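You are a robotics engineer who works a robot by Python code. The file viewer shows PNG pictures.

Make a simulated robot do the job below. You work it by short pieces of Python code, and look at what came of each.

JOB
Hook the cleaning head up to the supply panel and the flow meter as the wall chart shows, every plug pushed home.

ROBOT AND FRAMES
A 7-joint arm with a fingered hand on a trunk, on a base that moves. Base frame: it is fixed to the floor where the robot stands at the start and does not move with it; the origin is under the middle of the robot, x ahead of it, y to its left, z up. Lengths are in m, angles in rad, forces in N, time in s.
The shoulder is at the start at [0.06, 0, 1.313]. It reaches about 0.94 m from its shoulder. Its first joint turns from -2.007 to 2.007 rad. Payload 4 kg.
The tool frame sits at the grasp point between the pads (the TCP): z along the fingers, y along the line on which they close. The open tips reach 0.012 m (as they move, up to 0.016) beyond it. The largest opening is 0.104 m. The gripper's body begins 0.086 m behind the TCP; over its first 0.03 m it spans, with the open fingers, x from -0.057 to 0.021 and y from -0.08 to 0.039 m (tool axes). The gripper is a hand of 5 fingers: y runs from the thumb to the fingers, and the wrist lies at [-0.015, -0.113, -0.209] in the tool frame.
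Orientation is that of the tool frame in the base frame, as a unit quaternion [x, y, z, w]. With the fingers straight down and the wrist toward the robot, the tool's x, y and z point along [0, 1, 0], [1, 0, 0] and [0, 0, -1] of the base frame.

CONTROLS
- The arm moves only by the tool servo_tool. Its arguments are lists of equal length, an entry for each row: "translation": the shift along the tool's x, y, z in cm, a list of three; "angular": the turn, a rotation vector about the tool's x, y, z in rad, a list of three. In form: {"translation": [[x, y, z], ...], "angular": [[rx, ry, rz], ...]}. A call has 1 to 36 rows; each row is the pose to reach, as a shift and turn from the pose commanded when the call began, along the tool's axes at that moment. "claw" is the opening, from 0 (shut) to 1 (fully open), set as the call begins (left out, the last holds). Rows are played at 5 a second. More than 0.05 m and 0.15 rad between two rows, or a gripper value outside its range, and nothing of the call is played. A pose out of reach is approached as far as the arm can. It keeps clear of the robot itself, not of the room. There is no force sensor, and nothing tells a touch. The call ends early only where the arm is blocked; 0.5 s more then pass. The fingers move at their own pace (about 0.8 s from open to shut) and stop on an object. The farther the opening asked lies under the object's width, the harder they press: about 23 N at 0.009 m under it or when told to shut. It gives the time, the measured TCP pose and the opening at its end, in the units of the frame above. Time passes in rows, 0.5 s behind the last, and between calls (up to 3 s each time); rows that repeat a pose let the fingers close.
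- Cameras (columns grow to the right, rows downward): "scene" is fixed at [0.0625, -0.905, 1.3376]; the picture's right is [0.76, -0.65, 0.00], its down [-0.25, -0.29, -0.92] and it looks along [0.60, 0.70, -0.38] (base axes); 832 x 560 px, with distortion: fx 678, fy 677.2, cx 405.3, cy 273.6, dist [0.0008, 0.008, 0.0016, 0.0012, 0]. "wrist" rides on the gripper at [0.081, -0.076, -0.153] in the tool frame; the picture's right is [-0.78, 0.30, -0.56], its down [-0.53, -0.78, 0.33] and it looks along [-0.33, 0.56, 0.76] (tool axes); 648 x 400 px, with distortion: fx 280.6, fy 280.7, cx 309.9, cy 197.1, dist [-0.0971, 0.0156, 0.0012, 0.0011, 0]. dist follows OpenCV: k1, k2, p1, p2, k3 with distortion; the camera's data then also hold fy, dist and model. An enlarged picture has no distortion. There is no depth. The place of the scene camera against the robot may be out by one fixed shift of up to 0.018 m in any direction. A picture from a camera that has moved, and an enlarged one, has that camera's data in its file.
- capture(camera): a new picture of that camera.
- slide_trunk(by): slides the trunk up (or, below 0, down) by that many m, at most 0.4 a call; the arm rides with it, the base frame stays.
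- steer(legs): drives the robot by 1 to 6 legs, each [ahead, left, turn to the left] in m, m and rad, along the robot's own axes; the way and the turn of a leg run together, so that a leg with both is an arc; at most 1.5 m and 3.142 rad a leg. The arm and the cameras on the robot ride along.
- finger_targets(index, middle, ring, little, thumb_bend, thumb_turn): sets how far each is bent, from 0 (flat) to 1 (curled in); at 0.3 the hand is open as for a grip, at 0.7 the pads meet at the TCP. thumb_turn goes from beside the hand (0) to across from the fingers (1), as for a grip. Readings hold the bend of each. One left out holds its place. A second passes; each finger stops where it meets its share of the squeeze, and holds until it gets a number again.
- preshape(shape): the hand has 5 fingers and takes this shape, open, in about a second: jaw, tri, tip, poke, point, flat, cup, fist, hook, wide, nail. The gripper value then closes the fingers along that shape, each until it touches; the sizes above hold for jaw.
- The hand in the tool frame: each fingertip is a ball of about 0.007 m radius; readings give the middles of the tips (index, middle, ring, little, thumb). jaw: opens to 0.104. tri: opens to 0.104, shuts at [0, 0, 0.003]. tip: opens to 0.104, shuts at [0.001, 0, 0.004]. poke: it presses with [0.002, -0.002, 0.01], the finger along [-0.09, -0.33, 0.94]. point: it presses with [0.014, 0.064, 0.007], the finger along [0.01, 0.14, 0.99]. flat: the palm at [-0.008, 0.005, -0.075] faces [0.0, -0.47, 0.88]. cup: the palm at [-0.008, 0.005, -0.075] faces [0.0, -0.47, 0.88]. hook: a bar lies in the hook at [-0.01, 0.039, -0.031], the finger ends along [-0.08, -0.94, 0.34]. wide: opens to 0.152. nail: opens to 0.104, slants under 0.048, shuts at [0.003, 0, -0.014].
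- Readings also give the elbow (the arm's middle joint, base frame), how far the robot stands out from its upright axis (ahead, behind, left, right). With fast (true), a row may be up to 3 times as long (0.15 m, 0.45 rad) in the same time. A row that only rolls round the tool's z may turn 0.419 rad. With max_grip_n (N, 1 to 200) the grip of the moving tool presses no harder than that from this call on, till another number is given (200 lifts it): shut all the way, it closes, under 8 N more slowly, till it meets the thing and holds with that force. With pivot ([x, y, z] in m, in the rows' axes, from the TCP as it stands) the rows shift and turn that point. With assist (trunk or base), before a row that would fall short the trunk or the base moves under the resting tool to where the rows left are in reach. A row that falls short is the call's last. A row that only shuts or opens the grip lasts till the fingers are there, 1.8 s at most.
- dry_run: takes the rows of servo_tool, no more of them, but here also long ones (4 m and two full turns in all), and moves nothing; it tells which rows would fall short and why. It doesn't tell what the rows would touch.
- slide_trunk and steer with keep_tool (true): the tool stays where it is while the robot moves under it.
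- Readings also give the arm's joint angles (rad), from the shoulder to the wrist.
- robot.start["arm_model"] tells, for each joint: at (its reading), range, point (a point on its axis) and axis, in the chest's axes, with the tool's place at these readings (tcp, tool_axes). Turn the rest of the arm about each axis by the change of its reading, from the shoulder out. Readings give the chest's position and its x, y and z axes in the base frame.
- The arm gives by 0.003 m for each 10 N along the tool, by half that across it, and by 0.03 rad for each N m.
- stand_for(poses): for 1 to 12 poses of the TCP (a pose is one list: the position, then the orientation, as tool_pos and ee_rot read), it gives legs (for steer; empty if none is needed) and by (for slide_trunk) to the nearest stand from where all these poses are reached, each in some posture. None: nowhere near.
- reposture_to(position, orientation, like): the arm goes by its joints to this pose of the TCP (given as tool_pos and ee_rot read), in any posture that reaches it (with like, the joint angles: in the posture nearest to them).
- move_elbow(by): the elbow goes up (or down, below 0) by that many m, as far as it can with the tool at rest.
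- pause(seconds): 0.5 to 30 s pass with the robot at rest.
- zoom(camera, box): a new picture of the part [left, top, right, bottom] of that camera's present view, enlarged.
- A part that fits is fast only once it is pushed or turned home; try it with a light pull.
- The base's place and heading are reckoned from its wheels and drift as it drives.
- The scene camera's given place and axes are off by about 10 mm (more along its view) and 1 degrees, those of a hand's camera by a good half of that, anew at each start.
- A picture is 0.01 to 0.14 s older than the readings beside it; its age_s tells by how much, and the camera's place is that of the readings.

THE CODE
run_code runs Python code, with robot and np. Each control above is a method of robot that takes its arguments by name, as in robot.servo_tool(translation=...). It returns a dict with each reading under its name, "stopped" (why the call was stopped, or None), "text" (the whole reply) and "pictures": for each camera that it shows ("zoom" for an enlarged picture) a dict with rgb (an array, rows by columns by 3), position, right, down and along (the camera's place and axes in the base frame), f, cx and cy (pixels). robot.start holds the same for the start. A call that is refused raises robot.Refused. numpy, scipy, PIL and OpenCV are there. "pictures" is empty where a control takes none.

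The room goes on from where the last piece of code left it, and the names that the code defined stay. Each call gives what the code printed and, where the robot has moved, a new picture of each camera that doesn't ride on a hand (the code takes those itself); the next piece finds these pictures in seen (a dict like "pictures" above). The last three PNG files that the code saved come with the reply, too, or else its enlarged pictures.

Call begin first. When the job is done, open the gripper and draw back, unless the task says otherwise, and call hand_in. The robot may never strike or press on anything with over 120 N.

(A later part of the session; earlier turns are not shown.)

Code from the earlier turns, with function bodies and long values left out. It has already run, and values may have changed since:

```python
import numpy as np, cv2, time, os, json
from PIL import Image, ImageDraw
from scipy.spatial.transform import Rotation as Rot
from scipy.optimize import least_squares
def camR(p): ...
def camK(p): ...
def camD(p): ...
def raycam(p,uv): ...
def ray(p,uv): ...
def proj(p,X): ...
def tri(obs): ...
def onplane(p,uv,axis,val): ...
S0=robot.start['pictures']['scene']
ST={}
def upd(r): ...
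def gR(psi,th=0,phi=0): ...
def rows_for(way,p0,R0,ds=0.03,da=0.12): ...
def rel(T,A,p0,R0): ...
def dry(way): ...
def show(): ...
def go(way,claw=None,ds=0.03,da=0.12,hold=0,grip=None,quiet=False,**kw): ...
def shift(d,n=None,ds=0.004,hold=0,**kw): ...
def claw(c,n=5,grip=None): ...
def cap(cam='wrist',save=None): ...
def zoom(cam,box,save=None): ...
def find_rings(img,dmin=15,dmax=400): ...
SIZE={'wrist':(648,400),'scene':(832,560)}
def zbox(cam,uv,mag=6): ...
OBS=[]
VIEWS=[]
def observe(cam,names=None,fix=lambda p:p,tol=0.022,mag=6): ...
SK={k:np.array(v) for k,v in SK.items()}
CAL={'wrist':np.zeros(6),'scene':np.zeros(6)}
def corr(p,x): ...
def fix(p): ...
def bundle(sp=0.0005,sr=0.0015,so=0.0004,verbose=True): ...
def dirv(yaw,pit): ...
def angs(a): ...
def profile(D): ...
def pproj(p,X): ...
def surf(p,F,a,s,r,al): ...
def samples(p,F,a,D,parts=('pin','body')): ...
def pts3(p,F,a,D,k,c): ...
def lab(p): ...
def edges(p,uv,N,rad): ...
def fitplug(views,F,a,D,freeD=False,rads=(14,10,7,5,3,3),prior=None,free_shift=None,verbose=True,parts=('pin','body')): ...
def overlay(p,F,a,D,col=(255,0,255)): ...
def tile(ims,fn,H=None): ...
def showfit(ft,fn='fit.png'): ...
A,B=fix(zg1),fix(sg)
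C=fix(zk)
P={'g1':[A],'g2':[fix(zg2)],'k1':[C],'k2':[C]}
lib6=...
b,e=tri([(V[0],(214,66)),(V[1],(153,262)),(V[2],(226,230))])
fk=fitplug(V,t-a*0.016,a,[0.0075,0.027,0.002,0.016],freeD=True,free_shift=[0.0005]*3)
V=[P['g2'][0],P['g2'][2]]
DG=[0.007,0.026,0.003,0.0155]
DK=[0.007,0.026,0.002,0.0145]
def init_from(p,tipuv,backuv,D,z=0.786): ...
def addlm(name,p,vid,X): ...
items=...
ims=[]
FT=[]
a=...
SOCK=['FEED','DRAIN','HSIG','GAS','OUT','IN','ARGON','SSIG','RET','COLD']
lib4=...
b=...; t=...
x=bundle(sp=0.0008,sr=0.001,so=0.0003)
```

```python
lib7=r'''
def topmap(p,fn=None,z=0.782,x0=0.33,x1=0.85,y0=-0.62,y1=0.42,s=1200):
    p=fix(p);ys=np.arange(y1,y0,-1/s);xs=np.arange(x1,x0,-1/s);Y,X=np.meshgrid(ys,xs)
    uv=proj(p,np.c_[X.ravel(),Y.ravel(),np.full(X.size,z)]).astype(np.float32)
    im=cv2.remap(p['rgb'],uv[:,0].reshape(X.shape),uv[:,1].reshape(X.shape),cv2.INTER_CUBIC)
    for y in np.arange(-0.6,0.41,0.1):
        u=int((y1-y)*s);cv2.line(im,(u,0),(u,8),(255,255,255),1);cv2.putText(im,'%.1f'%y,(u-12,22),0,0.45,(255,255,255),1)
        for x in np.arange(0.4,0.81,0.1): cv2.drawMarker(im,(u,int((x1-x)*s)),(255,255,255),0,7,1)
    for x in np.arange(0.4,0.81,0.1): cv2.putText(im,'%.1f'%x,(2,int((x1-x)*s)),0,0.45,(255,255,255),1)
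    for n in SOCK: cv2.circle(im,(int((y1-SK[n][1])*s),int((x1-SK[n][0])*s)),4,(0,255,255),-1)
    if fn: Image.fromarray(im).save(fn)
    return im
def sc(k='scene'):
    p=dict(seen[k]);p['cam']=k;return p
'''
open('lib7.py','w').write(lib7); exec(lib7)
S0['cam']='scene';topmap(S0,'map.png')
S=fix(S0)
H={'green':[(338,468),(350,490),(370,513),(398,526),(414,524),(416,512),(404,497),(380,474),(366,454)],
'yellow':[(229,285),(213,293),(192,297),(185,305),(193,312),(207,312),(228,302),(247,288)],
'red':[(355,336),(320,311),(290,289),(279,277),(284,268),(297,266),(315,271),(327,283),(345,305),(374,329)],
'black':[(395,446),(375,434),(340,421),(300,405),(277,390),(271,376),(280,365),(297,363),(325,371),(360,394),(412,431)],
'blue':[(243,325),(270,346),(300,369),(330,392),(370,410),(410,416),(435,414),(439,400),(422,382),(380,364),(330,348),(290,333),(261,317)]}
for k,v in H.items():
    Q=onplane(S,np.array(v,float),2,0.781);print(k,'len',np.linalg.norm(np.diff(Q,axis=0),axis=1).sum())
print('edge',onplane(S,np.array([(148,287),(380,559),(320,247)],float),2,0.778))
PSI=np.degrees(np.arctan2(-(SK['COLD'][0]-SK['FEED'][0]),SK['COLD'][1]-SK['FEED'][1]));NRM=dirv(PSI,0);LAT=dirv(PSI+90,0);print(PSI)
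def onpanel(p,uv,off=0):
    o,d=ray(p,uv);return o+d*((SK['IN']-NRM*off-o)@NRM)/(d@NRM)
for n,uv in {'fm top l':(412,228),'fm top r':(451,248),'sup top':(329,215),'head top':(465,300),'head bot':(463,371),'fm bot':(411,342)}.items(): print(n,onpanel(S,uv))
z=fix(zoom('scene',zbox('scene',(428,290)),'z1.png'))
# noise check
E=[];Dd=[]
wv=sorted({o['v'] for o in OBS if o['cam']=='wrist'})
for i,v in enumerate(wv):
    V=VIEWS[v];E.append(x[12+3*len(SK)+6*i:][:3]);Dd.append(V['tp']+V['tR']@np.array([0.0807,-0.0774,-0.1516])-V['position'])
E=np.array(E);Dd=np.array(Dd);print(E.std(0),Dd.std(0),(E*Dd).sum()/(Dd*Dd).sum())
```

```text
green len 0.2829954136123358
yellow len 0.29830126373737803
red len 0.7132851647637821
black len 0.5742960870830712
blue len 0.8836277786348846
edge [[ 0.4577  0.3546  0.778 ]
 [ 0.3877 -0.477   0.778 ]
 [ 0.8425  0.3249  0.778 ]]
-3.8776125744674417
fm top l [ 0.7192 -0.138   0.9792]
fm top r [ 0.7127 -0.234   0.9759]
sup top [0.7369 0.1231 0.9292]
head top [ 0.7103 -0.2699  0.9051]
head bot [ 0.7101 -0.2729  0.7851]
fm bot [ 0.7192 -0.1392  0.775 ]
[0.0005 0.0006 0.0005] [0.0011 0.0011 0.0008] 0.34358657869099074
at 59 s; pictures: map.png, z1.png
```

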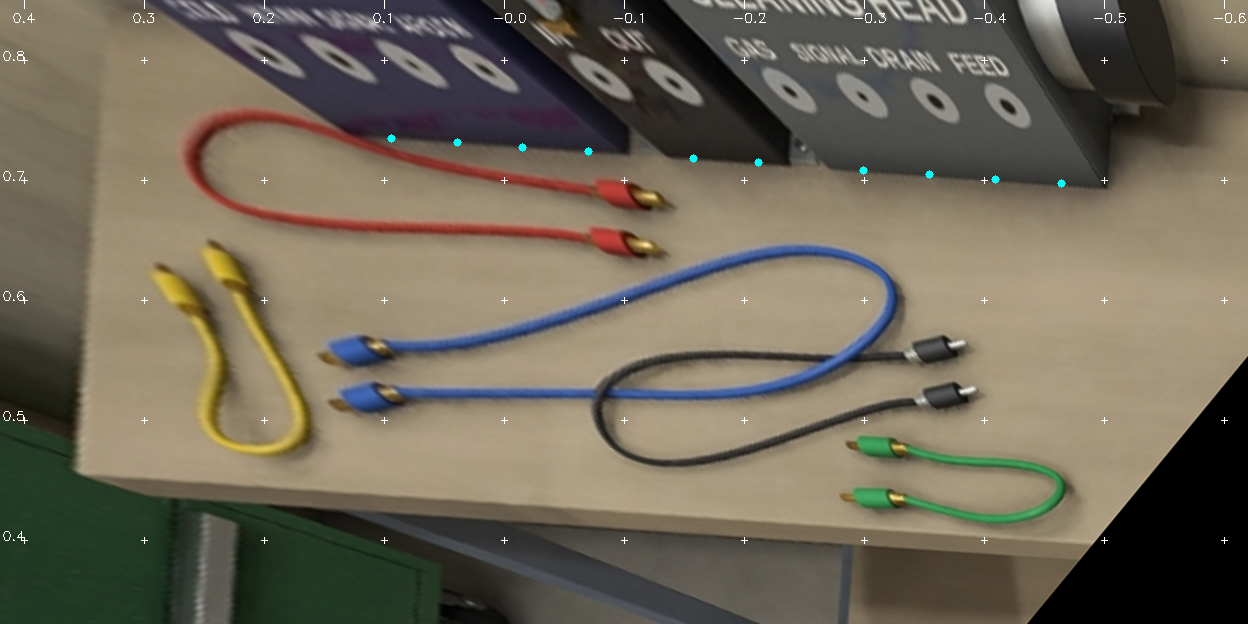

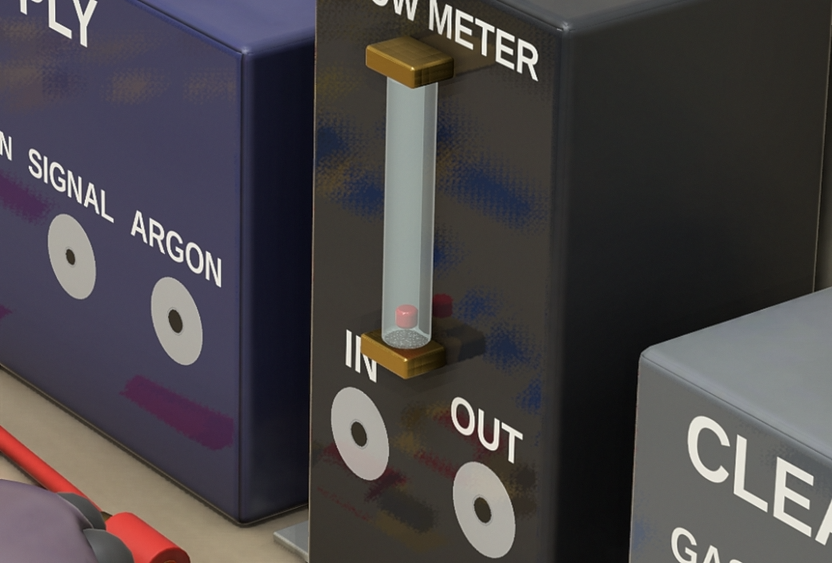

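```python
TH=35
go([((0.50,-0.30,0.93),gR(80,10)),((0.53,0.0,0.92),gR(95,TH))]); show()
r=upd(robot.move_elbow(by=0.15)); show()
go(((0.557,0.11,0.84),gR(95,TH)),claw=0.28); show()
upd(robot.pause(seconds=1))
w=cap('wrist','w.png')
uv=proj(fix(w),[0.557,0.125,0.787]);print(uv)
zb=fix(zoom('wrist',zbox('wrist',uv,4),'z1.png'))
sb=fix(zoom('scene',zbox('scene',(245,305)),'z2.png'))
```

```text
at [ 0.5294 -0.0005  0.9205] err mm [ 0.6  0.5 -0.5] rot deg [ 0.34 -0.02 -0.02] gap 0.0213
p [ 0.5294 -0.0005  0.9205] gap 0.0213 q [1.028, 1.234, 0.803, 1.868, 1.011, 0.124, -1.621] elbow [0.2288, -0.2833, 1.3374]
p [ 0.5296 -0.      0.9207] gap 0.0213 q [0.431, 0.976, 0.072, 1.866, 1.728, 0.712, -1.895] elbow [0.3201, -0.119, 1.4154]
at [0.5578 0.1114 0.8388] err mm [-0.8 -1.4  1.2] rot deg [ 0.06 -0.11 -0.05] gap 0.0301
p [0.5578 0.1114 0.8388] gap 0.0301 q [0.215, 1.216, 0.155, 1.738, 2.15, 0.628, -2.178] elbow [0.3796, -0.0717, 1.3417]
[291.0945 271.2097]
at 67 s; pictures: scene, w.png, z1.png, z2.png
```

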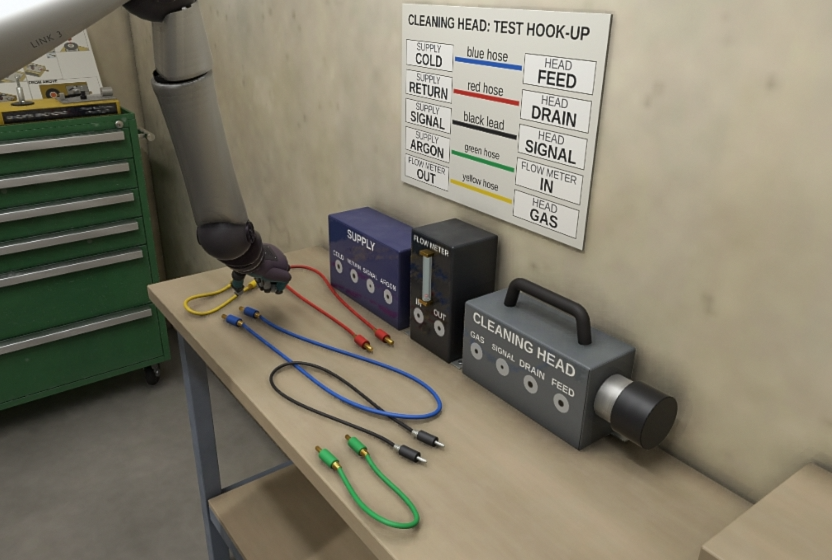

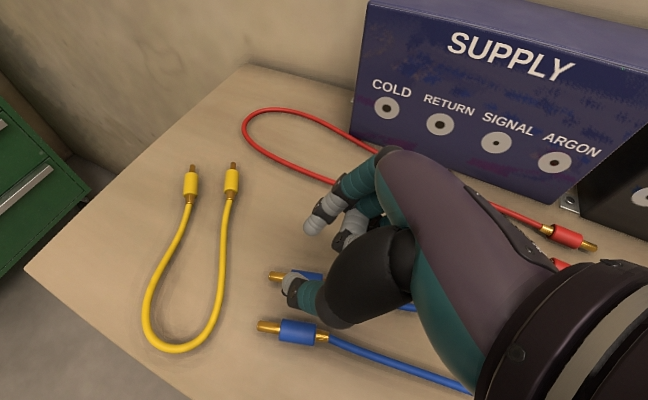

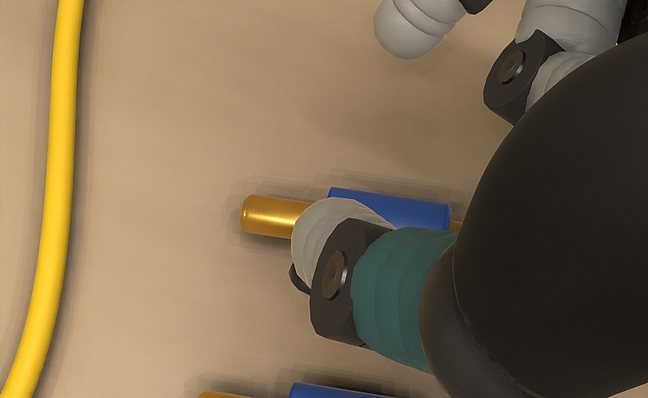

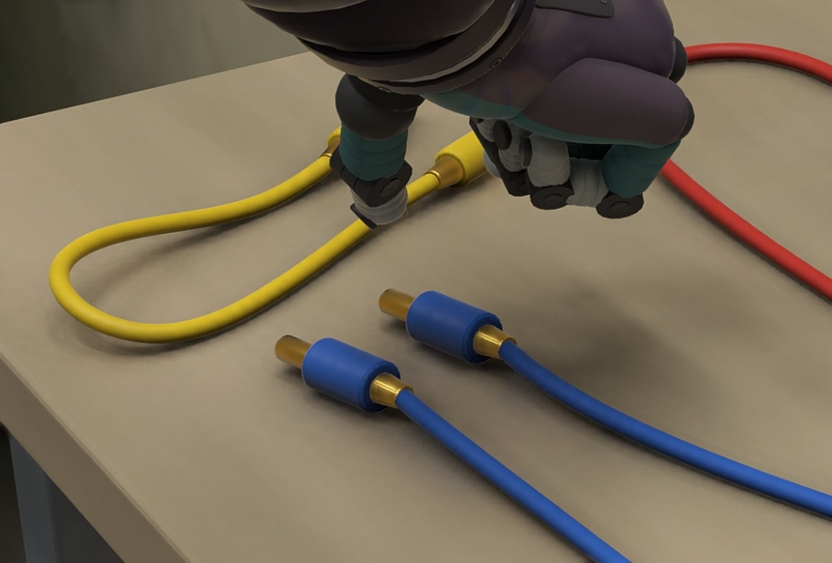

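```python
lib8=r'''
BENCH=0.778
CAMOFF=np.array([0.0807,-0.0774,-0.1516])
RCT=Rot.from_rotvec(np.radians([-38.55,38.47,143.6])).as_matrix()
LOC={}
def localize(names=None,verbose=True,maxn=5):
    """refine wrist camera pose at the present rest pose from socket holes; sets LOC and ST['tp'] (best tool pose)"""
    full=cap('wrist');f=fix(full);W,H=SIZE['wrist'];ob={}
    o0=f['position']+0.34*(full['tp']+full['tR']@CAMOFF-full['position']);R0=camR(f)
    cand=sorted(names or SOCK,key=lambda n:np.linalg.norm(SK[n]-o0))
    tries=0
    for n in cand:
        if n in ob or len(ob)>=maxn or tries>=7 or (SK[n]-o0)@f['along']<0.05: continue
        uv=proj(f,SK[n])
        if not(12<uv[0]<W-12 and 12<uv[1]<H-12): continue
        z=zoom('wrist',zbox('wrist',uv,5));tries+=1
        for rg in find_rings(z['rgb']):
            o,d=ray(fix(z),rg['hole']);ds={m:np.linalg.norm(np.cross(SK[m]-o,d)) for m in SOCK};m=min(ds,key=ds.get)
            if ds[m]<0.005 and m not in ob: ob[m]=raycam(z,rg['hole'])[0]
    def fr(x):
        R=Rot.from_rotvec(x[3:]*1e-3).as_matrix()@R0;r=[x[:3]/0.55,x[3:]/0.6]
        for m,d in ob.items():
            X=R.T@(SK[m]-o0-x[:3]*1e-3);r.append((X[:2]/X[2]-d[:2]/d[2])/0.0003)
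        return np.concatenate(r)
    s=least_squares(fr,np.zeros(6));x=s.x
    R=Rot.from_rotvec(x[3:]*1e-3).as_matrix()@R0;o=o0+x[:3]*1e-3
    sd=np.sqrt(np.diag(np.linalg.inv(s.jac.T@s.jac)))
    Rn=R@Rot.from_rotvec(CAL['wrist'][3:]).as_matrix().T;Rt=Rn@RCT.T;tp=o-Rn@CAL['wrist'][:3]-Rt@CAMOFF
    LOC.update(o=o,R=R,tp=tp,tR=Rt,full=full)
    if verbose: print('loc',list(ob),'d',np.round(x,2),'sd',np.round(sd[:3],2),'cost %.1f'%s.cost,'tool',tp,'vs reading',np.round((tp-ST['p'])*1000,1))
    return wfix(full)
def wfix(p):
    q=dict(p);R=LOC['R'];q.update(position=LOC['o'],right=R[:,0],down=R[:,1],along=R[:,2],fixed=True);return q
def wz(X,mag=6): return wfix(zoom('wrist',zbox('wrist',proj(wfix(LOC['full']),X),mag)))
SFULL=fix(S0)
def sz(X,mag=6): return fix(zoom('scene',zbox('scene',proj(SFULL,X),mag)))
def onbench(F,a,D): return [(F[2]-a[2]*D[1]/2-BENCH-D[0])*1e3,a[2]*50]
'''
open('lib8.py','w').write(lib8); exec(lib8)
w=localize()
z1=wz([0.518,0.122,0.787]);z2=wz([0.557,0.125,0.787])
DB=[0.0085,0.026,0.004,0.016]
F,a=init_from(sb,(283,346),(405,396),DB,0.787);print(F,angs(a))
fb1=fitplug([z1,sb],F,a,DB,freeD=True,free_shift=[0.0002,0.0005]);showfit(fb1,'a.png')
F,a=init_from(sb,(386,300),(508,349),DB,0.787);print(F,angs(a))
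fb2=fitplug([z2,sb],F,a,fb1['D'],free_shift=[0.0002,0.0005]);showfit(fb2,'b.png')
```

```text
loc ['RET', 'COLD', 'SSIG', 'ARGON'] d [ 0.21 -1.25 -0.46 -0.08  0.08 -0.42] sd [0.18 0.18 0.18] cost 3.4 tool [0.5572 0.1088 0.8389] vs reading [ 0.5 -1.1  0.3]
[0.5116 0.1131 0.787 ] (np.float64(103.96279361913425), np.float64(0.0))
F [0.5122 0.1121 0.7871] yaw,pitch [103.7   0.4] D [ 7.9073 25.995   3.8963 17.9052] inl [(0, 'pin', 61, 61), (0, 'body', 152, 154), (1, 'pin', 36, 45), (1, 'body', 110, 140)] sd [0.07 0.08 0.21 0.04 0.11] shifts [ 0.08 -0.03  0.01 -0.53  0.21 -0.06]
[0.5498 0.1214 0.787 ] (np.float64(103.43384335716793), np.float64(0.0))
F [0.5505 0.1213 0.787 ] yaw,pitch [103.4   0.1] D [ 7.9072 25.995   3.8962 17.9052] inl [(0, 'pin', 50, 61), (0, 'body', 64, 139), (1, 'pin', 30, 45), (1, 'body', 112, 142)] sd [0.09 0.08 0.18 0.07 0.14] shifts [ 0.05 -0.03  0.   -0.33  0.16 -0.  ]
at 67 s; pictures: a.png, b.png
```

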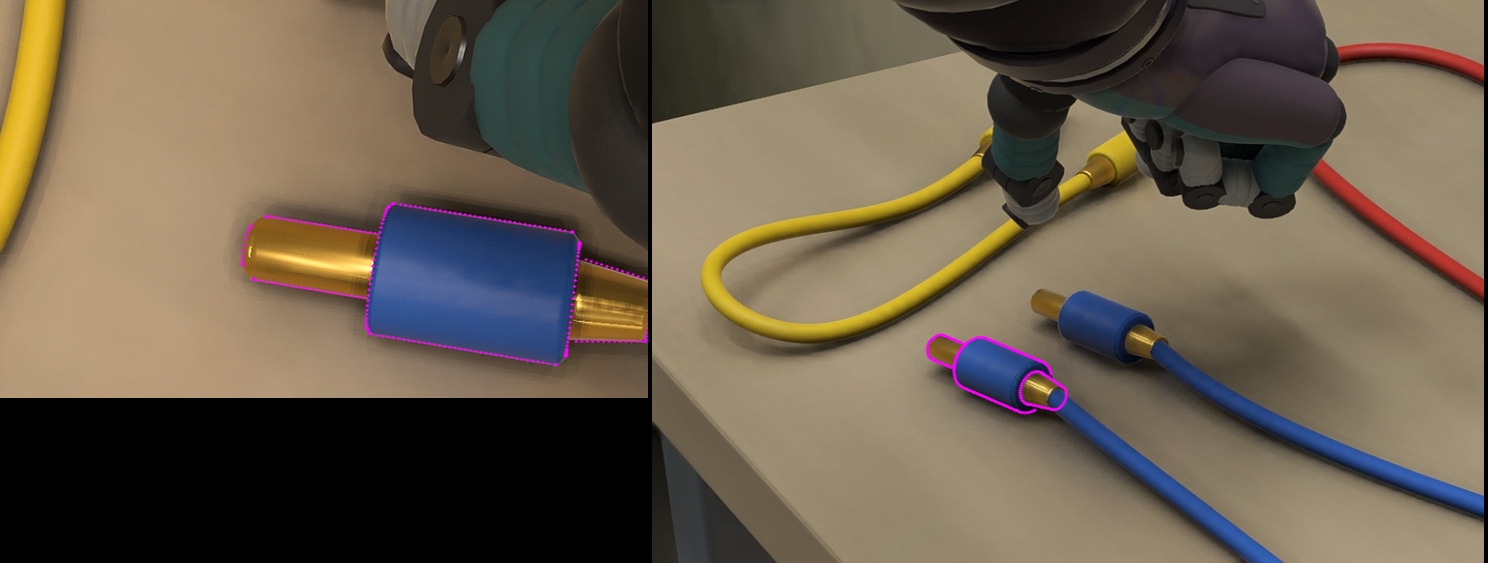

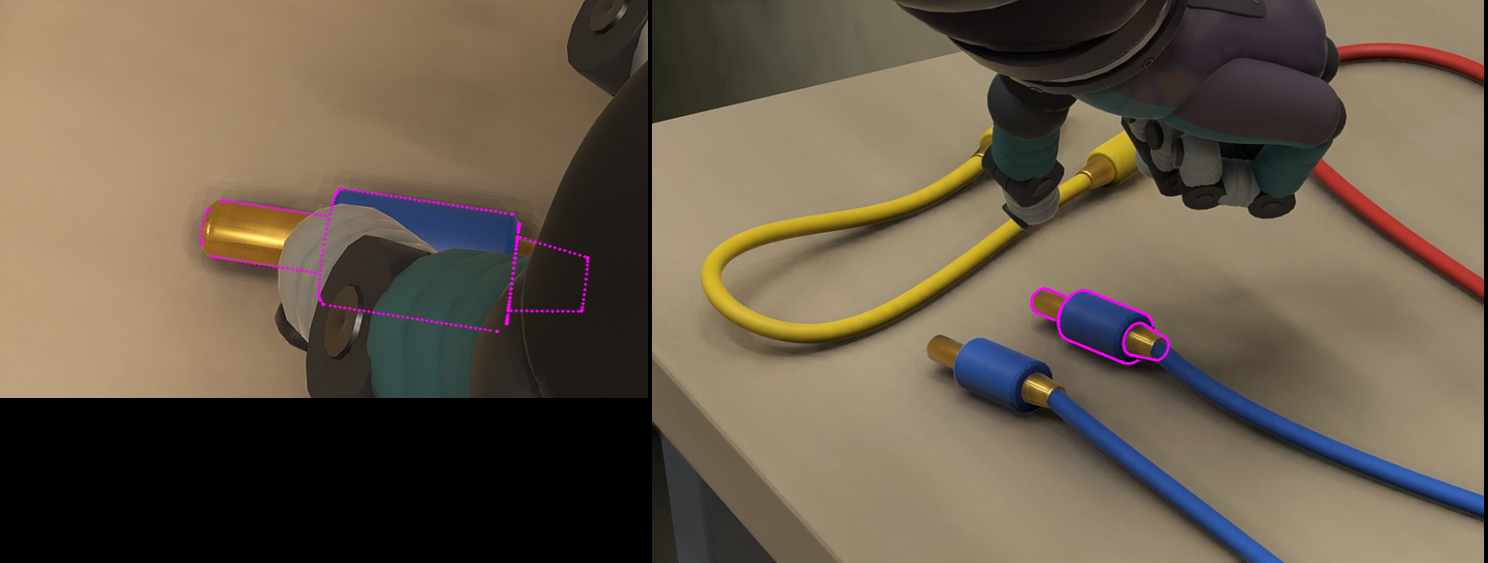

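```python
lib9=r'''
PINCH=np.array([0.0005,0,0.0036])
DIM={'blue':[0.0079,0.026,0.0039,0.0179],'red':[0.0079,0.026,0.0039,0.0179],'green':[0.0069,0.026,0.00292,0.0151],'yellow':[0.0069,0.026,0.00292,0.0151],'black':[0.0069,0.026,0.00195,0.0139]}
def benchz(p): return 0.7782+0.002*(p[1]+0.32)
def onbench(F,a,D): return [(F[2]-a[2]*D[1]/2-benchz(F)-D[0])*1e3,a[2]*50]
def relmove(dp,dR=None,ds=0.004,da=0.05,hold=0,pivot=None,**kw):
    """shift dp (base axes) and turn dR (base axes) of the commanded pose"""
    dp=np.array(dp,float);rv=np.zeros(3) if dR is None else Rot.from_matrix(dR).as_rotvec();R=ST['R']
    n=max(1,int(np.ceil(np.linalg.norm(dp)/ds)),int(np.ceil(np.linalg.norm(rv)/da)))
    t=[list(map(float,R.T@dp*100*i/n)) for i in range(1,n+1)];a=[list(map(float,R.T@rv*i/n)) for i in range(1,n+1)]
    if pivot is not None: kw['pivot']=list(map(float,pivot))
    return upd(robot.servo_tool(translation=t+t[-1:]*hold,angular=a+a[-1:]*hold,**kw))
def settle(p,R,it=2,tol=0.0005,verbose=False):
    for i in range(it):
        localize(verbose=verbose,maxn=3)
        e=np.array(p)-LOC['tp'];dR=R@LOC['tR'].T
        print('settle err',np.round(e*1000,1),np.round(np.degrees(Rot.from_matrix(dR).as_rotvec()),1))
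        if np.linalg.norm(e)<tol: return
        relmove(e,dR,hold=2)
    localize(verbose=verbose,maxn=3);print('settle end',np.round((np.array(p)-LOC['tp'])*1000,1))
def drawtips(p,im=None):
    im=np.ascontiguousarray(p['rgb']).copy() if im is None else im
    for i in (0,4):
        X=LOC['tp']+LOC['tR']@np.array(ST['r']['fingertips'][i]);uv=proj(p,X);r=0.007*p['f']/((X-p['position'])@p['along'])
        cv2.circle(im,(int(uv[0]),int(uv[1])),int(r),(0,255,255),1,cv2.LINE_AA)
    return im
def grasp_pose(ft,th=35,back=0.014,dz=0.0005,rev=False):
    y,pit=angs(ft['a']);R=gR(y+180,th) if rev else gR(y,th)
    return ft['F']-ft['a']*back+[0,0,dz]-R@PINCH,R
'''
open('lib9.py','w').write(lib9); exec(lib9)
gp,gr=grasp_pose(fb2)
go((gp+[0,0,0.022],gr),claw=0.235,ds=0.01,hold=2)
settle(gp+[0,0,0.022],gr)
a=wz(gp+[0,0,0.015],4);b=sz(gp+[0,0,0.01],8)
tile([drawtips(a),drawtips(b)],'a.png');print(ST['r']['fingertips'],ST['r']['finger_gap'])
```

```text
at [0.5544 0.1042 0.8116] err mm [-0.1  1.   0.5] rot deg [-0.25  0.03 -0.08] gap 0.0227
settle err [0.6 2.2 0.8] [-0.2  0.1 -0.1]
settle err [-0.9 -0.3 -0.6] [-0.2  0.  -0.1]
settle end [-0.8 -0.2  0.6]
[[0.0002, 0.019, 0.004], [-0.0078, -0.0041, -0.047], [-0.0251, -0.0072, -0.0555], [-0.0359, -0.0089, -0.0624], [-0.0001, -0.02, 0.0032]] 0.0232
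at 70 s; pictures: scene, a.png
```

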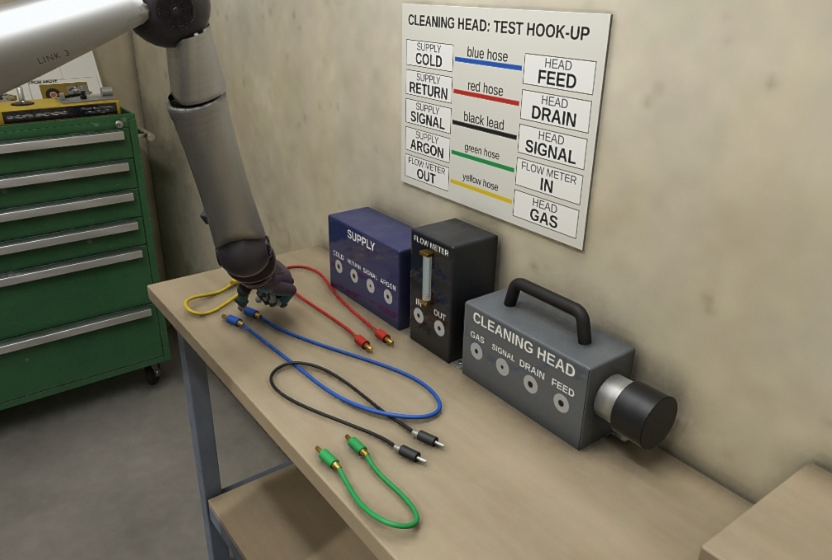

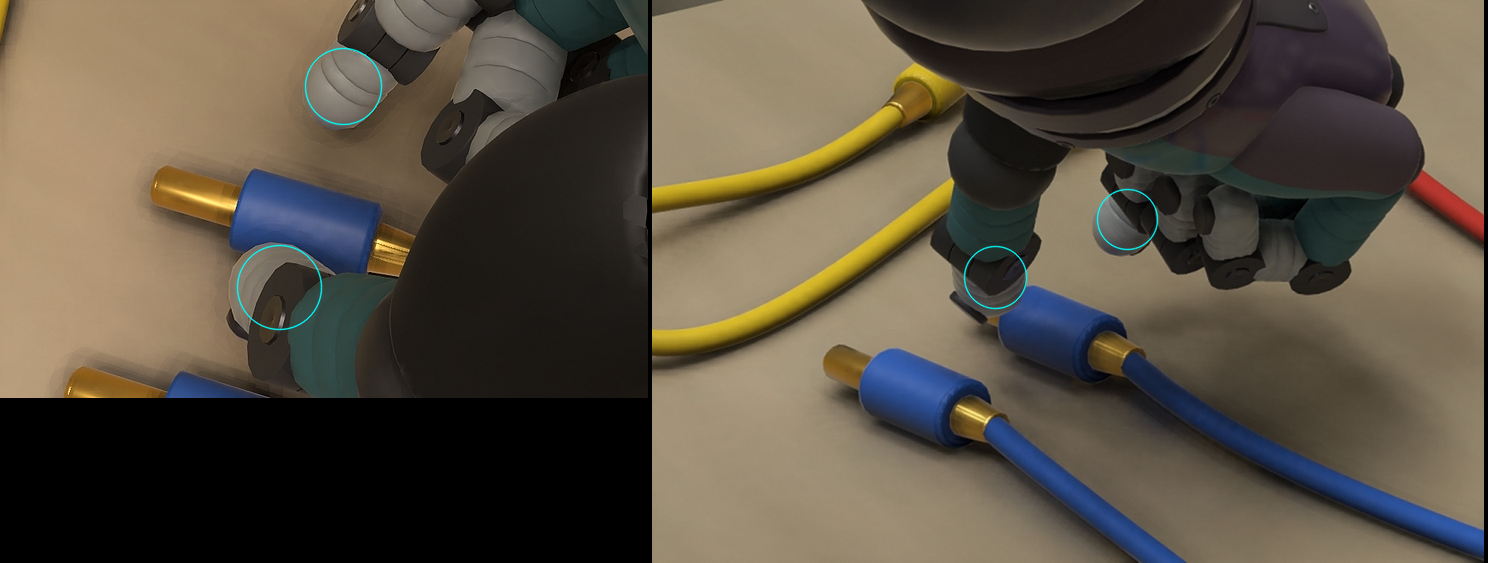

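```python
relmove(gp+[0,0,0.0005]-LOC['tp'],ds=0.004,hold=2)
localize(maxn=3);print('err',(gp-LOC['tp'])*1000)
a=wz(gp,5);b=sz(gp,8)
tile([drawtips(a),drawtips(b)],'a.png')
```

```text
loc ['RET', 'COLD', 'SSIG'] d [-0.03 -0.25  0.4  -0.15 -0.1  -0.04] sd [0.2  0.17 0.17] cost 0.5 tool [0.5549 0.1046 0.7925] vs reading [-0.1 -0.1 -0.6]
err [-0.5866  0.6571 -2.4289]
at 72 s; pictures: scene, a.png
```

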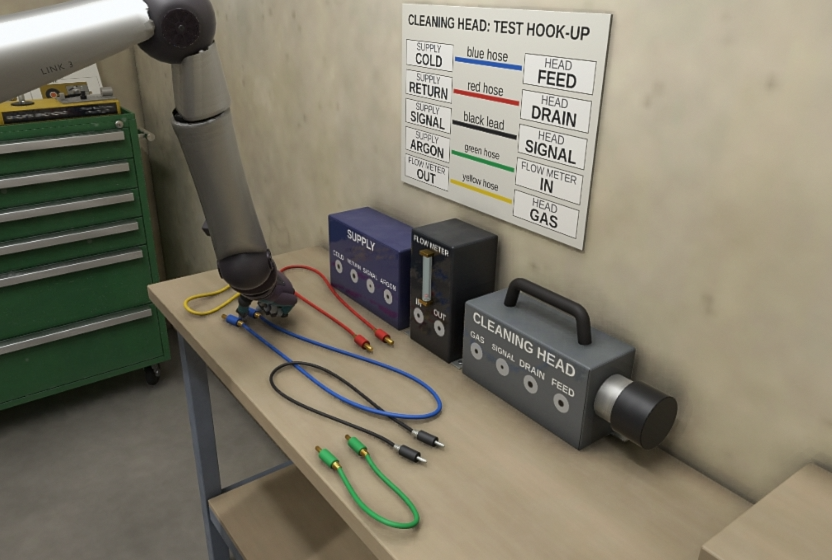

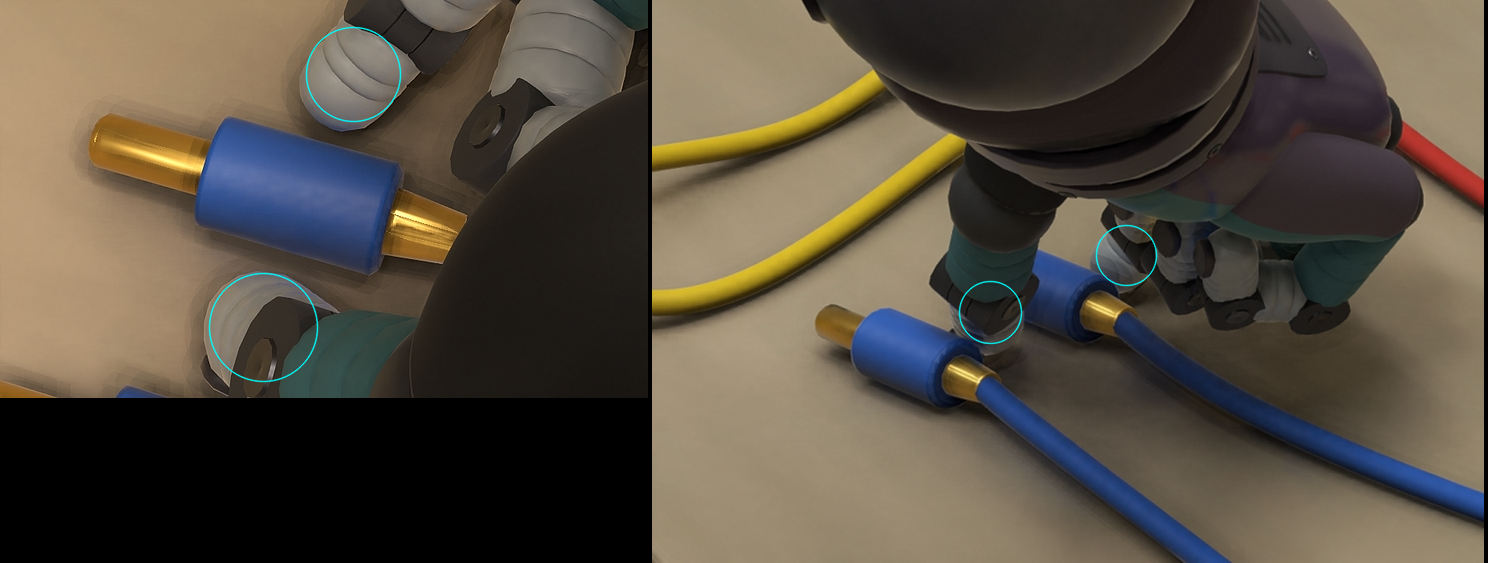

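```python
relmove([-0.0005,0.0005,0.0008],hold=1)
claw(0,n=6)
localize(maxn=3);a=wz(gp,5)
relmove([0,0,0.03],ds=0.006,hold=2)
print(ST['r']['finger_gap'],ST['r']['fingertips'])
localize(maxn=3);b=wz(gp+[0,0,0.03],5);c=sz(gp+[0,0,0.025],8)
tile([drawtips(a),drawtips(b),drawtips(c)],'a.png')
```

```text
gap 0.0094 tips [[0.0036, 0.0099, 0.0048], [-0.0075, -0.0031, -0.0565], [-0.0002, -0.014, 0.002]] p [0.5532 0.1058 0.7927]
loc ['RET', 'COLD', 'SSIG'] d [ 0.61 -0.48  1.3   0.06 -0.49 -0.22] sd [0.2  0.17 0.17] cost 4.3 tool [0.5538 0.1057 0.7932] vs reading [ 0.6 -0.1  0.5]
0.0102 [[0.0007, 0.0103, 0.0043], [-0.0085, -0.0018, -0.0585], [-0.0252, -0.0047, -0.0654], [-0.037, -0.0044, -0.071], [0.0016, -0.0161, 0.0037]]
loc ['RET', 'COLD', 'SSIG'] d [ 0.3  -0.45  0.   -0.01 -0.06 -0.18] sd [0.22 0.18 0.19] cost 0.6 tool [0.553  0.1051 0.8219] vs reading [ 0.9 -1.4 -0.2]
at 77 s; pictures: scene
```

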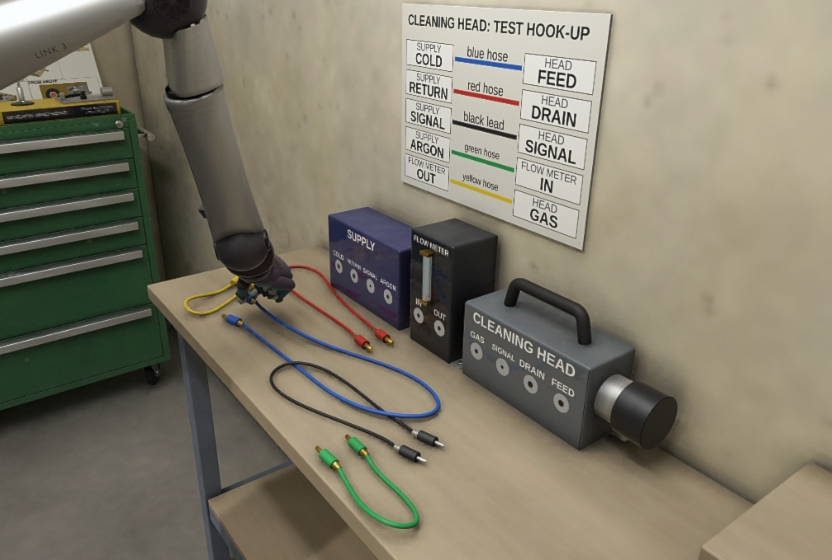

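View /workdir/runs/start0/a.png

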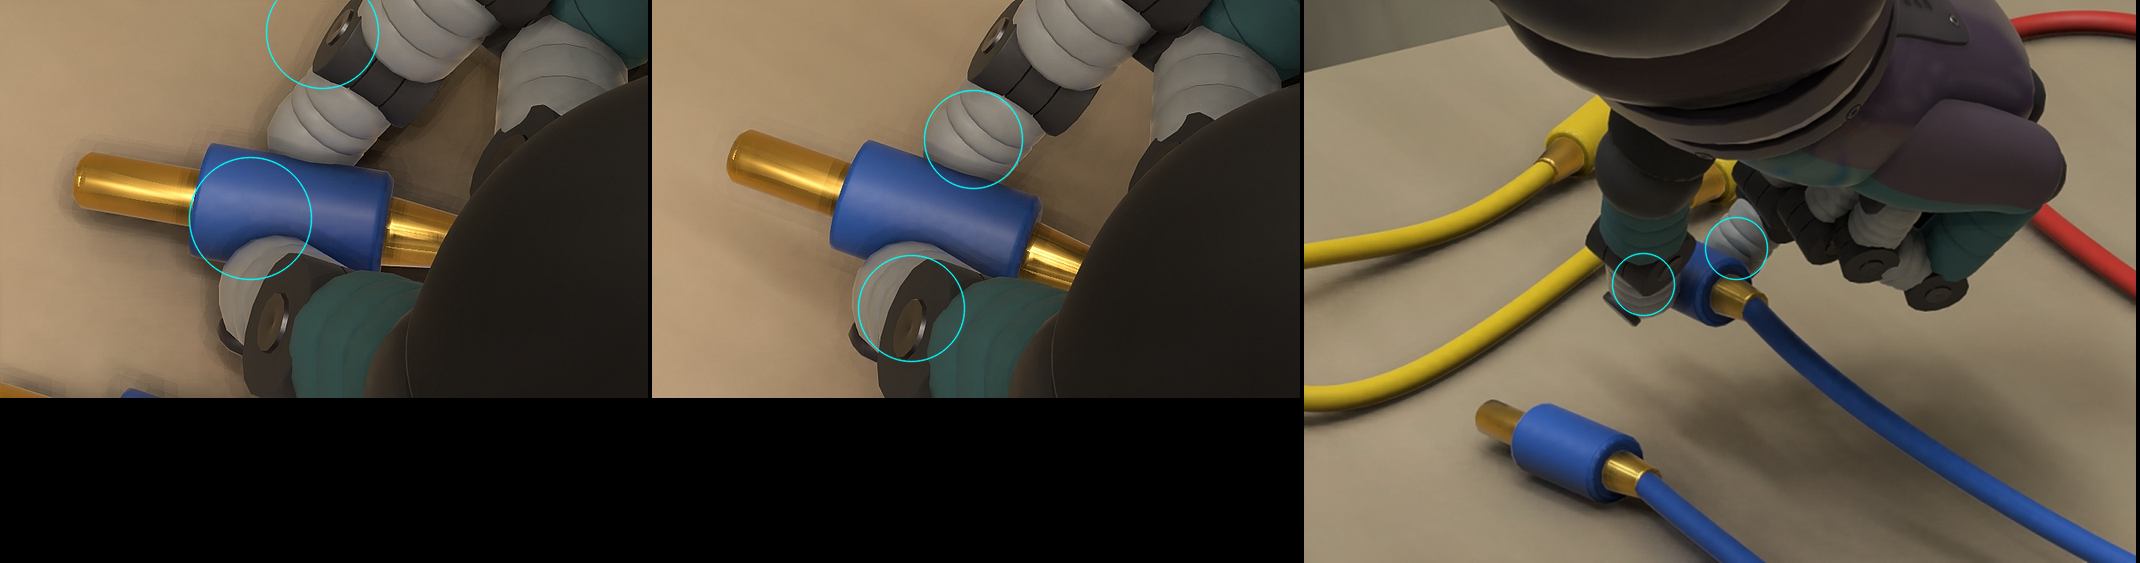

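```python
lib10=r'''
def tile(ims,fn,H=None):
    H=H or max(i.shape[0] for i in ims)
    im=Image.fromarray(np.concatenate([np.pad(i,((0,H-i.shape[0]),(0,4),(0,0))) for i in ims],1))
    if im.width>1960: im=im.resize((1960,int(im.height*1960/im.width)),Image.LANCZOS)
    im.save(fn)
def tipmask(p,r=0.0085):
    m=np.zeros(p['rgb'].shape[:2],np.uint8)
    for i,sg in ((0,1),(4,-1)):
        t=np.array(ST['r']['fingertips'][i])
        if p['cam']=='wrist' and i==0: segs=[(t+[0,0.001,-0.001],r*0.95)]
        else: segs=[(t+np.array([0,sg*0.45,-0.89])*s,r*1.05+s*0.1) for s in np.linspace(0,0.03,7)]
        for X,rr in segs:
            X=LOC['tp']+LOC['tR']@X;uv=proj(p,X);cv2.circle(m,(int(uv[0]),int(uv[1])),int(rr*p['f']/((X-p['position'])@p['along'])),1,-1)
    p['mask']=m;return p
HELD={}
def sethand(ft):
    HELD.update(F=LOC['tR'].T@(ft['F']-LOC['tp']),a=LOC['tR'].T@ft['a'],D=ft['D'])
    t=np.array(ST['r']['fingertips']);m=(t[0]+t[4])/2;s=(m-HELD['F'])@HELD['a'];off=HELD['F']+s*HELD['a']-m
    print('in hand: F',np.round(HELD['F']*1000,1),'lean %.1f side %.1f'%(np.degrees(np.arctan2(HELD['a'][2],HELD['a'][0])),np.degrees(np.arcsin(HELD['a'][1]))),'pinch at s=%.1f'%(s*1000),'axis off pinch',np.round(off*1000,1),'gap',ST['r']['finger_gap'])
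def heldw(): return LOC['tp']+LOC['tR']@HELD['F'],LOC['tR']@HELD['a']
'''
open('lib10.py','w').write(lib10); exec(lib10)
D=DIM['blue']
F,a=init_from(b,(78,155),(440,275),D,0.817);print(F,angs(a))
tipmask(b)
F=onplane(b,(195,197),2,0.817)
ft=fitplug([b],F,a,D,rads=(20,14,10,7,5,3,3));sethand(ft)
ft2=fitplug([b,tipmask(c)],ft['F'],ft['a'],D,free_shift=[0.0001,0.0004],parts=('pin','body','fer'));sethand(ft2);showfit(ft2)
```

```text
[0.5469 0.1221 0.817 ] (np.float64(100.70892406448012), np.float64(0.0))
F [0.5478 0.1221 0.8156] yaw,pitch [100.7   2.3] D [ 7.9    26.      3.8999 17.9   ] inl [(0, 'pin', 56, 57), (0, 'body', 73, 125)] sd [0.13 0.14 0.36 0.1  0.2 ] shifts [ 0.  0. -0.]
in hand: F [11.  -1.3 15.3] lean 32.4 side 2.3 pinch at s=-14.4 axis off pinch [-2.3  1.1  3.6] gap 0.0102
F [0.5474 0.1217 0.8165] yaw,pitch [100.4   1.8] D [ 7.9    26.      3.8999 17.9   ] inl [(0, 'pin', 57, 57), (0, 'body', 69, 127), (0, 'fer', 24, 72), (1, 'pin', 0, 43), (1, 'body', 29, 138), (1, 'fer', 23, 72)] sd [0.07 0.07 0.15 0.07 0.14] shifts [ 0.   -0.   -0.   -0.    0.04  0.08]
in hand: F [11.3 -1.7 14.3] lean 32.9 side 2.6 pinch at s=-14.2 axis off pinch [-1.7  0.6  2.6] gap 0.0102
at 77 s; pictures: fit.png
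```

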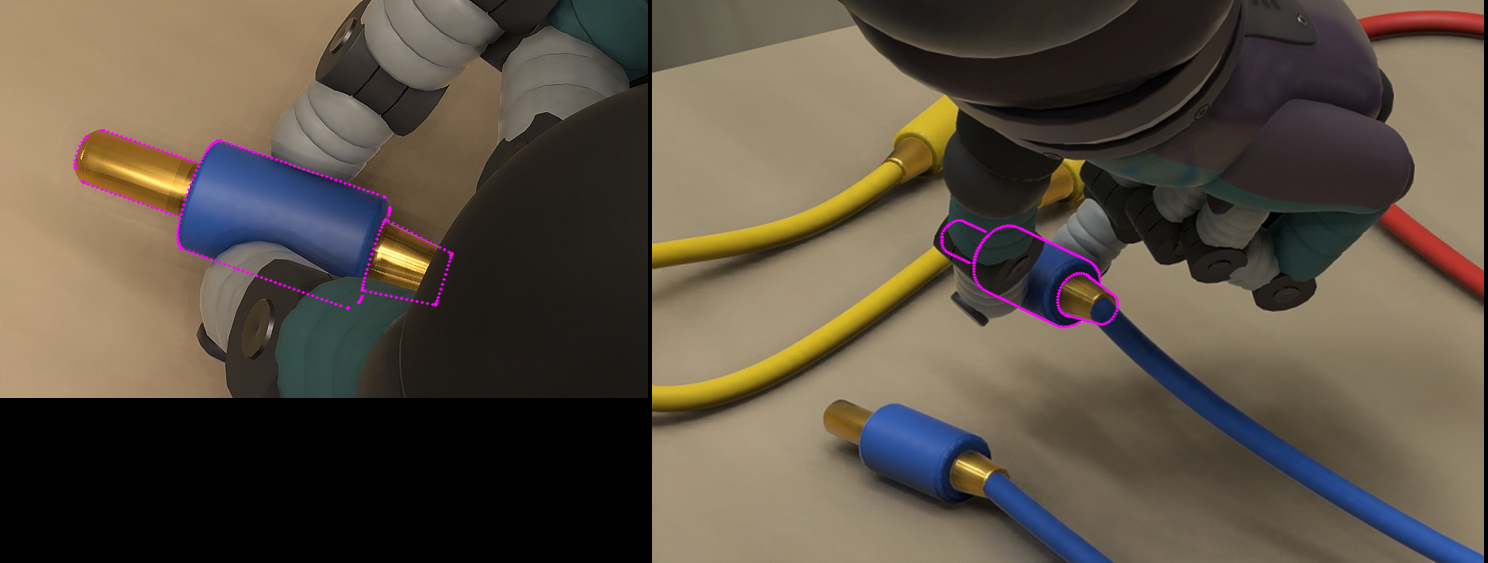

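```python
go([((0.565,0.06,0.90),gR(100,TH)),((0.58,-0.08,1.01),gR(80,TH)),((0.56,-0.25,1.06),gR(50,TH))],ds=0.02,da=0.08,hold=2);show()
w=localize(maxn=3);F,a=heldw();b=tipmask(wz(F,5))
ft=fitplug([b],F,a,D,rads=(30,20,14,10,7,5,3,3));sethand(ft)
tile([w['rgb'],overlay(b,ft['F'],ft['a'],D)],'a.png')
```

```text
at [ 0.5604 -0.2502  1.0582] err mm [-0.4  0.2  1.8] rot deg [ 0.13  0.17 -0.21] gap 0.011
p [ 0.5604 -0.2502  1.0582] gap 0.011 q [0.635, 0.66, -0.093, 1.824, 1.749, 0.538, -1.344] elbow [0.2355, -0.1269, 1.4985]
loc ['IN', 'OUT', 'GAS'] d [-0.46 -0.06  0.33 -0.03  0.13 -0.03] sd [0.3  0.26 0.37] cost 1.1 tool [ 0.5592 -0.2514  1.0582] vs reading [-1.2 -1.2  0. ]
F [ 0.5687 -0.2371  1.0537] yaw,pitch [49.7  5.2] D [ 7.9    26.      3.8999 17.9   ] inl [(0, 'pin', 58, 61), (0, 'body', 103, 173)] sd [0.08 0.03 0.18 0.07 0.12] shifts [-0. -0.  0.]
in hand: F [11.3 -1.9 13.5] lean 29.9 side 0.5 pinch at s=-14.1 axis off pinch [-1.9 -0.9  3.3] gap 0.011
at 82 s; pictures: scene, a.png
```

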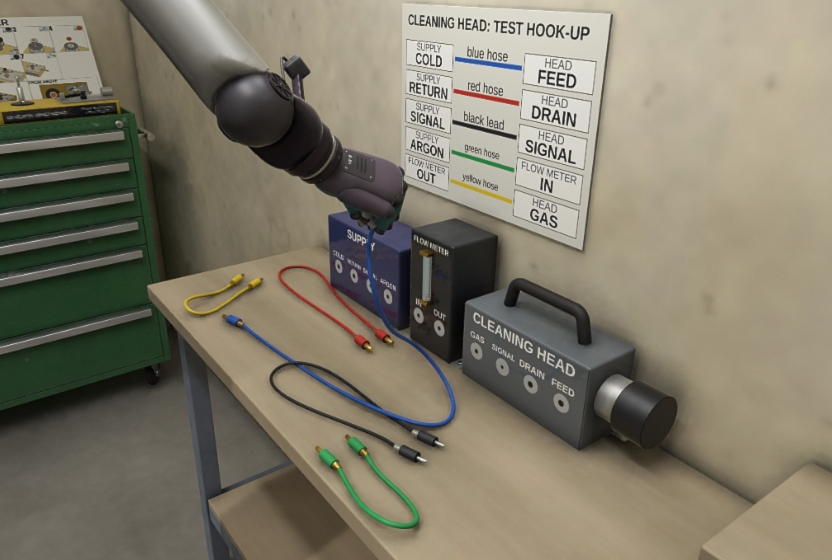

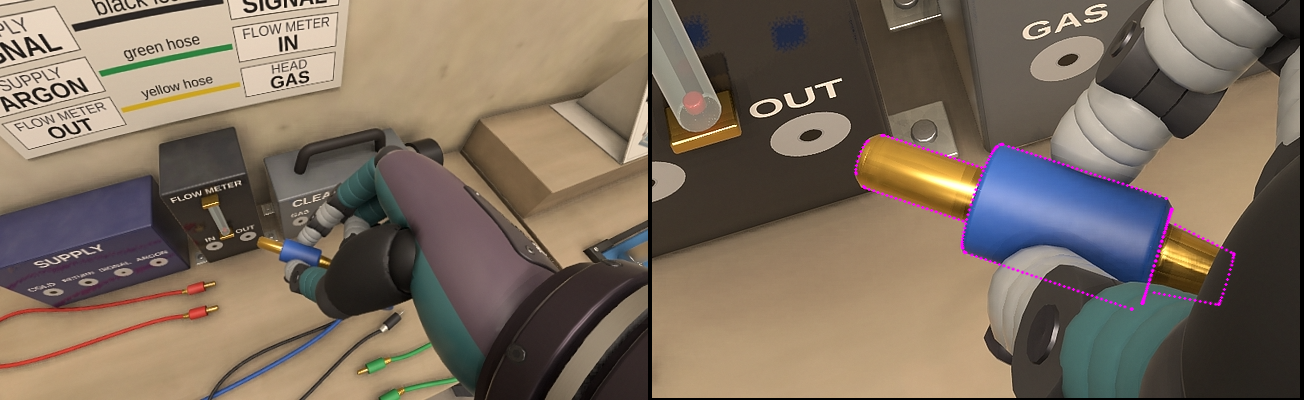

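```python
go([((0.50,-0.38,1.08),gR(30,TH)),((0.48,-0.50,1.04),gR(10,TH))],ds=0.02,da=0.08,hold=2);show()
w=cap('wrist','w.png');z=zoom('scene',[230,250,650,540],'z.png')
```

```text
at [ 0.4811 -0.4992  1.0408] err mm [-1.1 -0.8 -0.8] rot deg [-0.25 -0.22  0.17] gap 0.011
p [ 0.4811 -0.4992  1.0408] gap 0.011 q [0.813, 0.827, -0.248, 1.587, 1.97, 0.321, -1.141] elbow [0.2372, -0.1864, 1.4603]
at 86 s; pictures: scene, w.png, z.png
```

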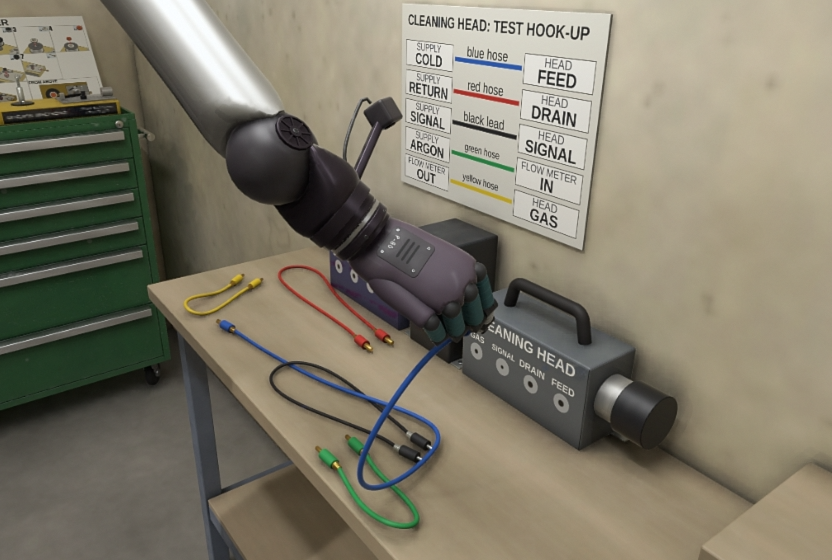

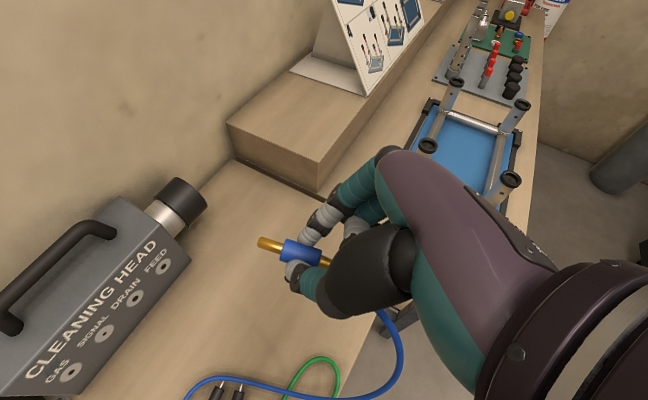

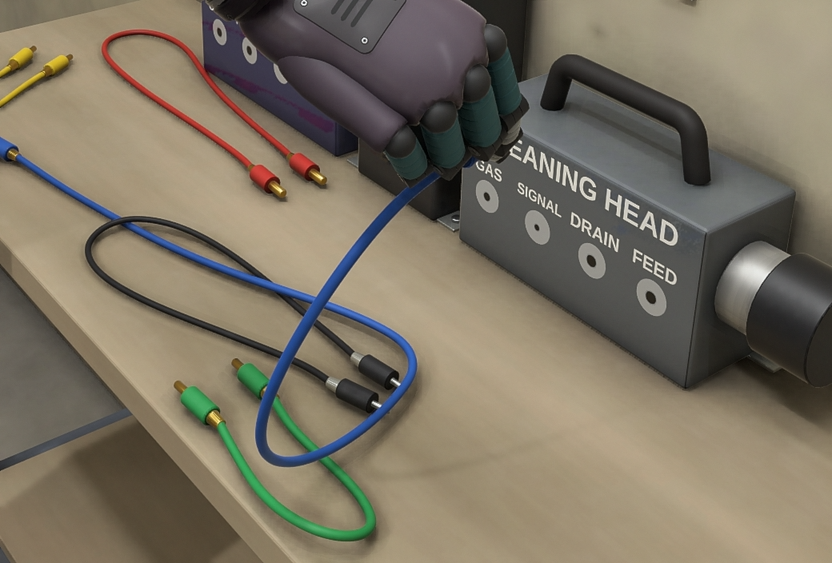

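```python
print(dry([((0.48,-0.62,1.06),gR(-15,TH))])['text'][:200])
go([((0.48,-0.61,1.06),gR(-15,TH))],ds=0.015,da=0.06,hold=3);show()
w=cap('wrist','w.png')
```

```text
every row is in reach
fingertips at the last pose, as now bent (base frame): [[0.479, -0.632, 1.058], [0.44, -0.608, 1.104], [0.424, -0.602, 1.1], [0.412, -0.598, 1.097], [0.485, -0.608, 1.058]]
at [ 0.481  -0.6127  1.0595] err mm [-1.   2.7  0.5] rot deg [ 0.09  0.21 -0.28] gap 0.011
p [ 0.481  -0.6127  1.0595] gap 0.011 q [1.044, 0.941, 0.122, 1.262, 1.908, -0.232, -0.993] elbow [0.2038, -0.2467, 1.4287]
at 89 s; pictures: scene, w.png
```

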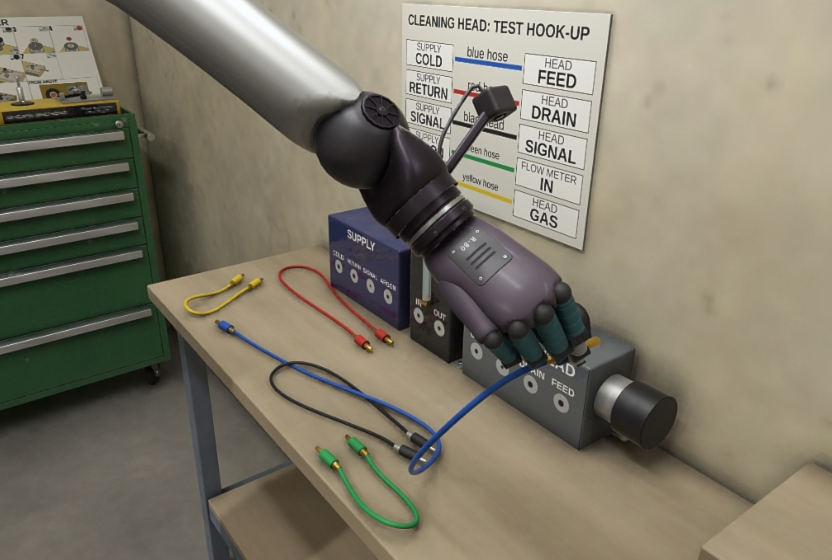

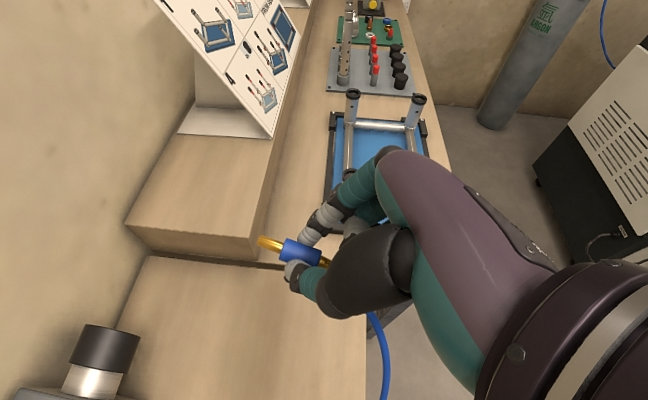

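```python
z1=zoom('scene',[330,370,500,490])
go([((0.46,-0.58,1.18),gR(-15,TH))],ds=0.012,da=0.06,hold=3);show()
z2=zoom('scene',[210,260,600,500])
tile([z1['rgb'],z2['rgb']],'a.png')
```

```text
at [ 0.4599 -0.5795  1.1808] err mm [ 0.1 -0.5 -0.8] rot deg [0.12 0.1  0.34] gap 0.0
p [ 0.4599 -0.5795  1.1808] gap 0.0 q [1.22, 0.689, 0.396, 1.374, 2.086, -0.428, -1.276] elbow [0.1354, -0.2093, 1.4933]
at 93 s; pictures: scene, a.png
```

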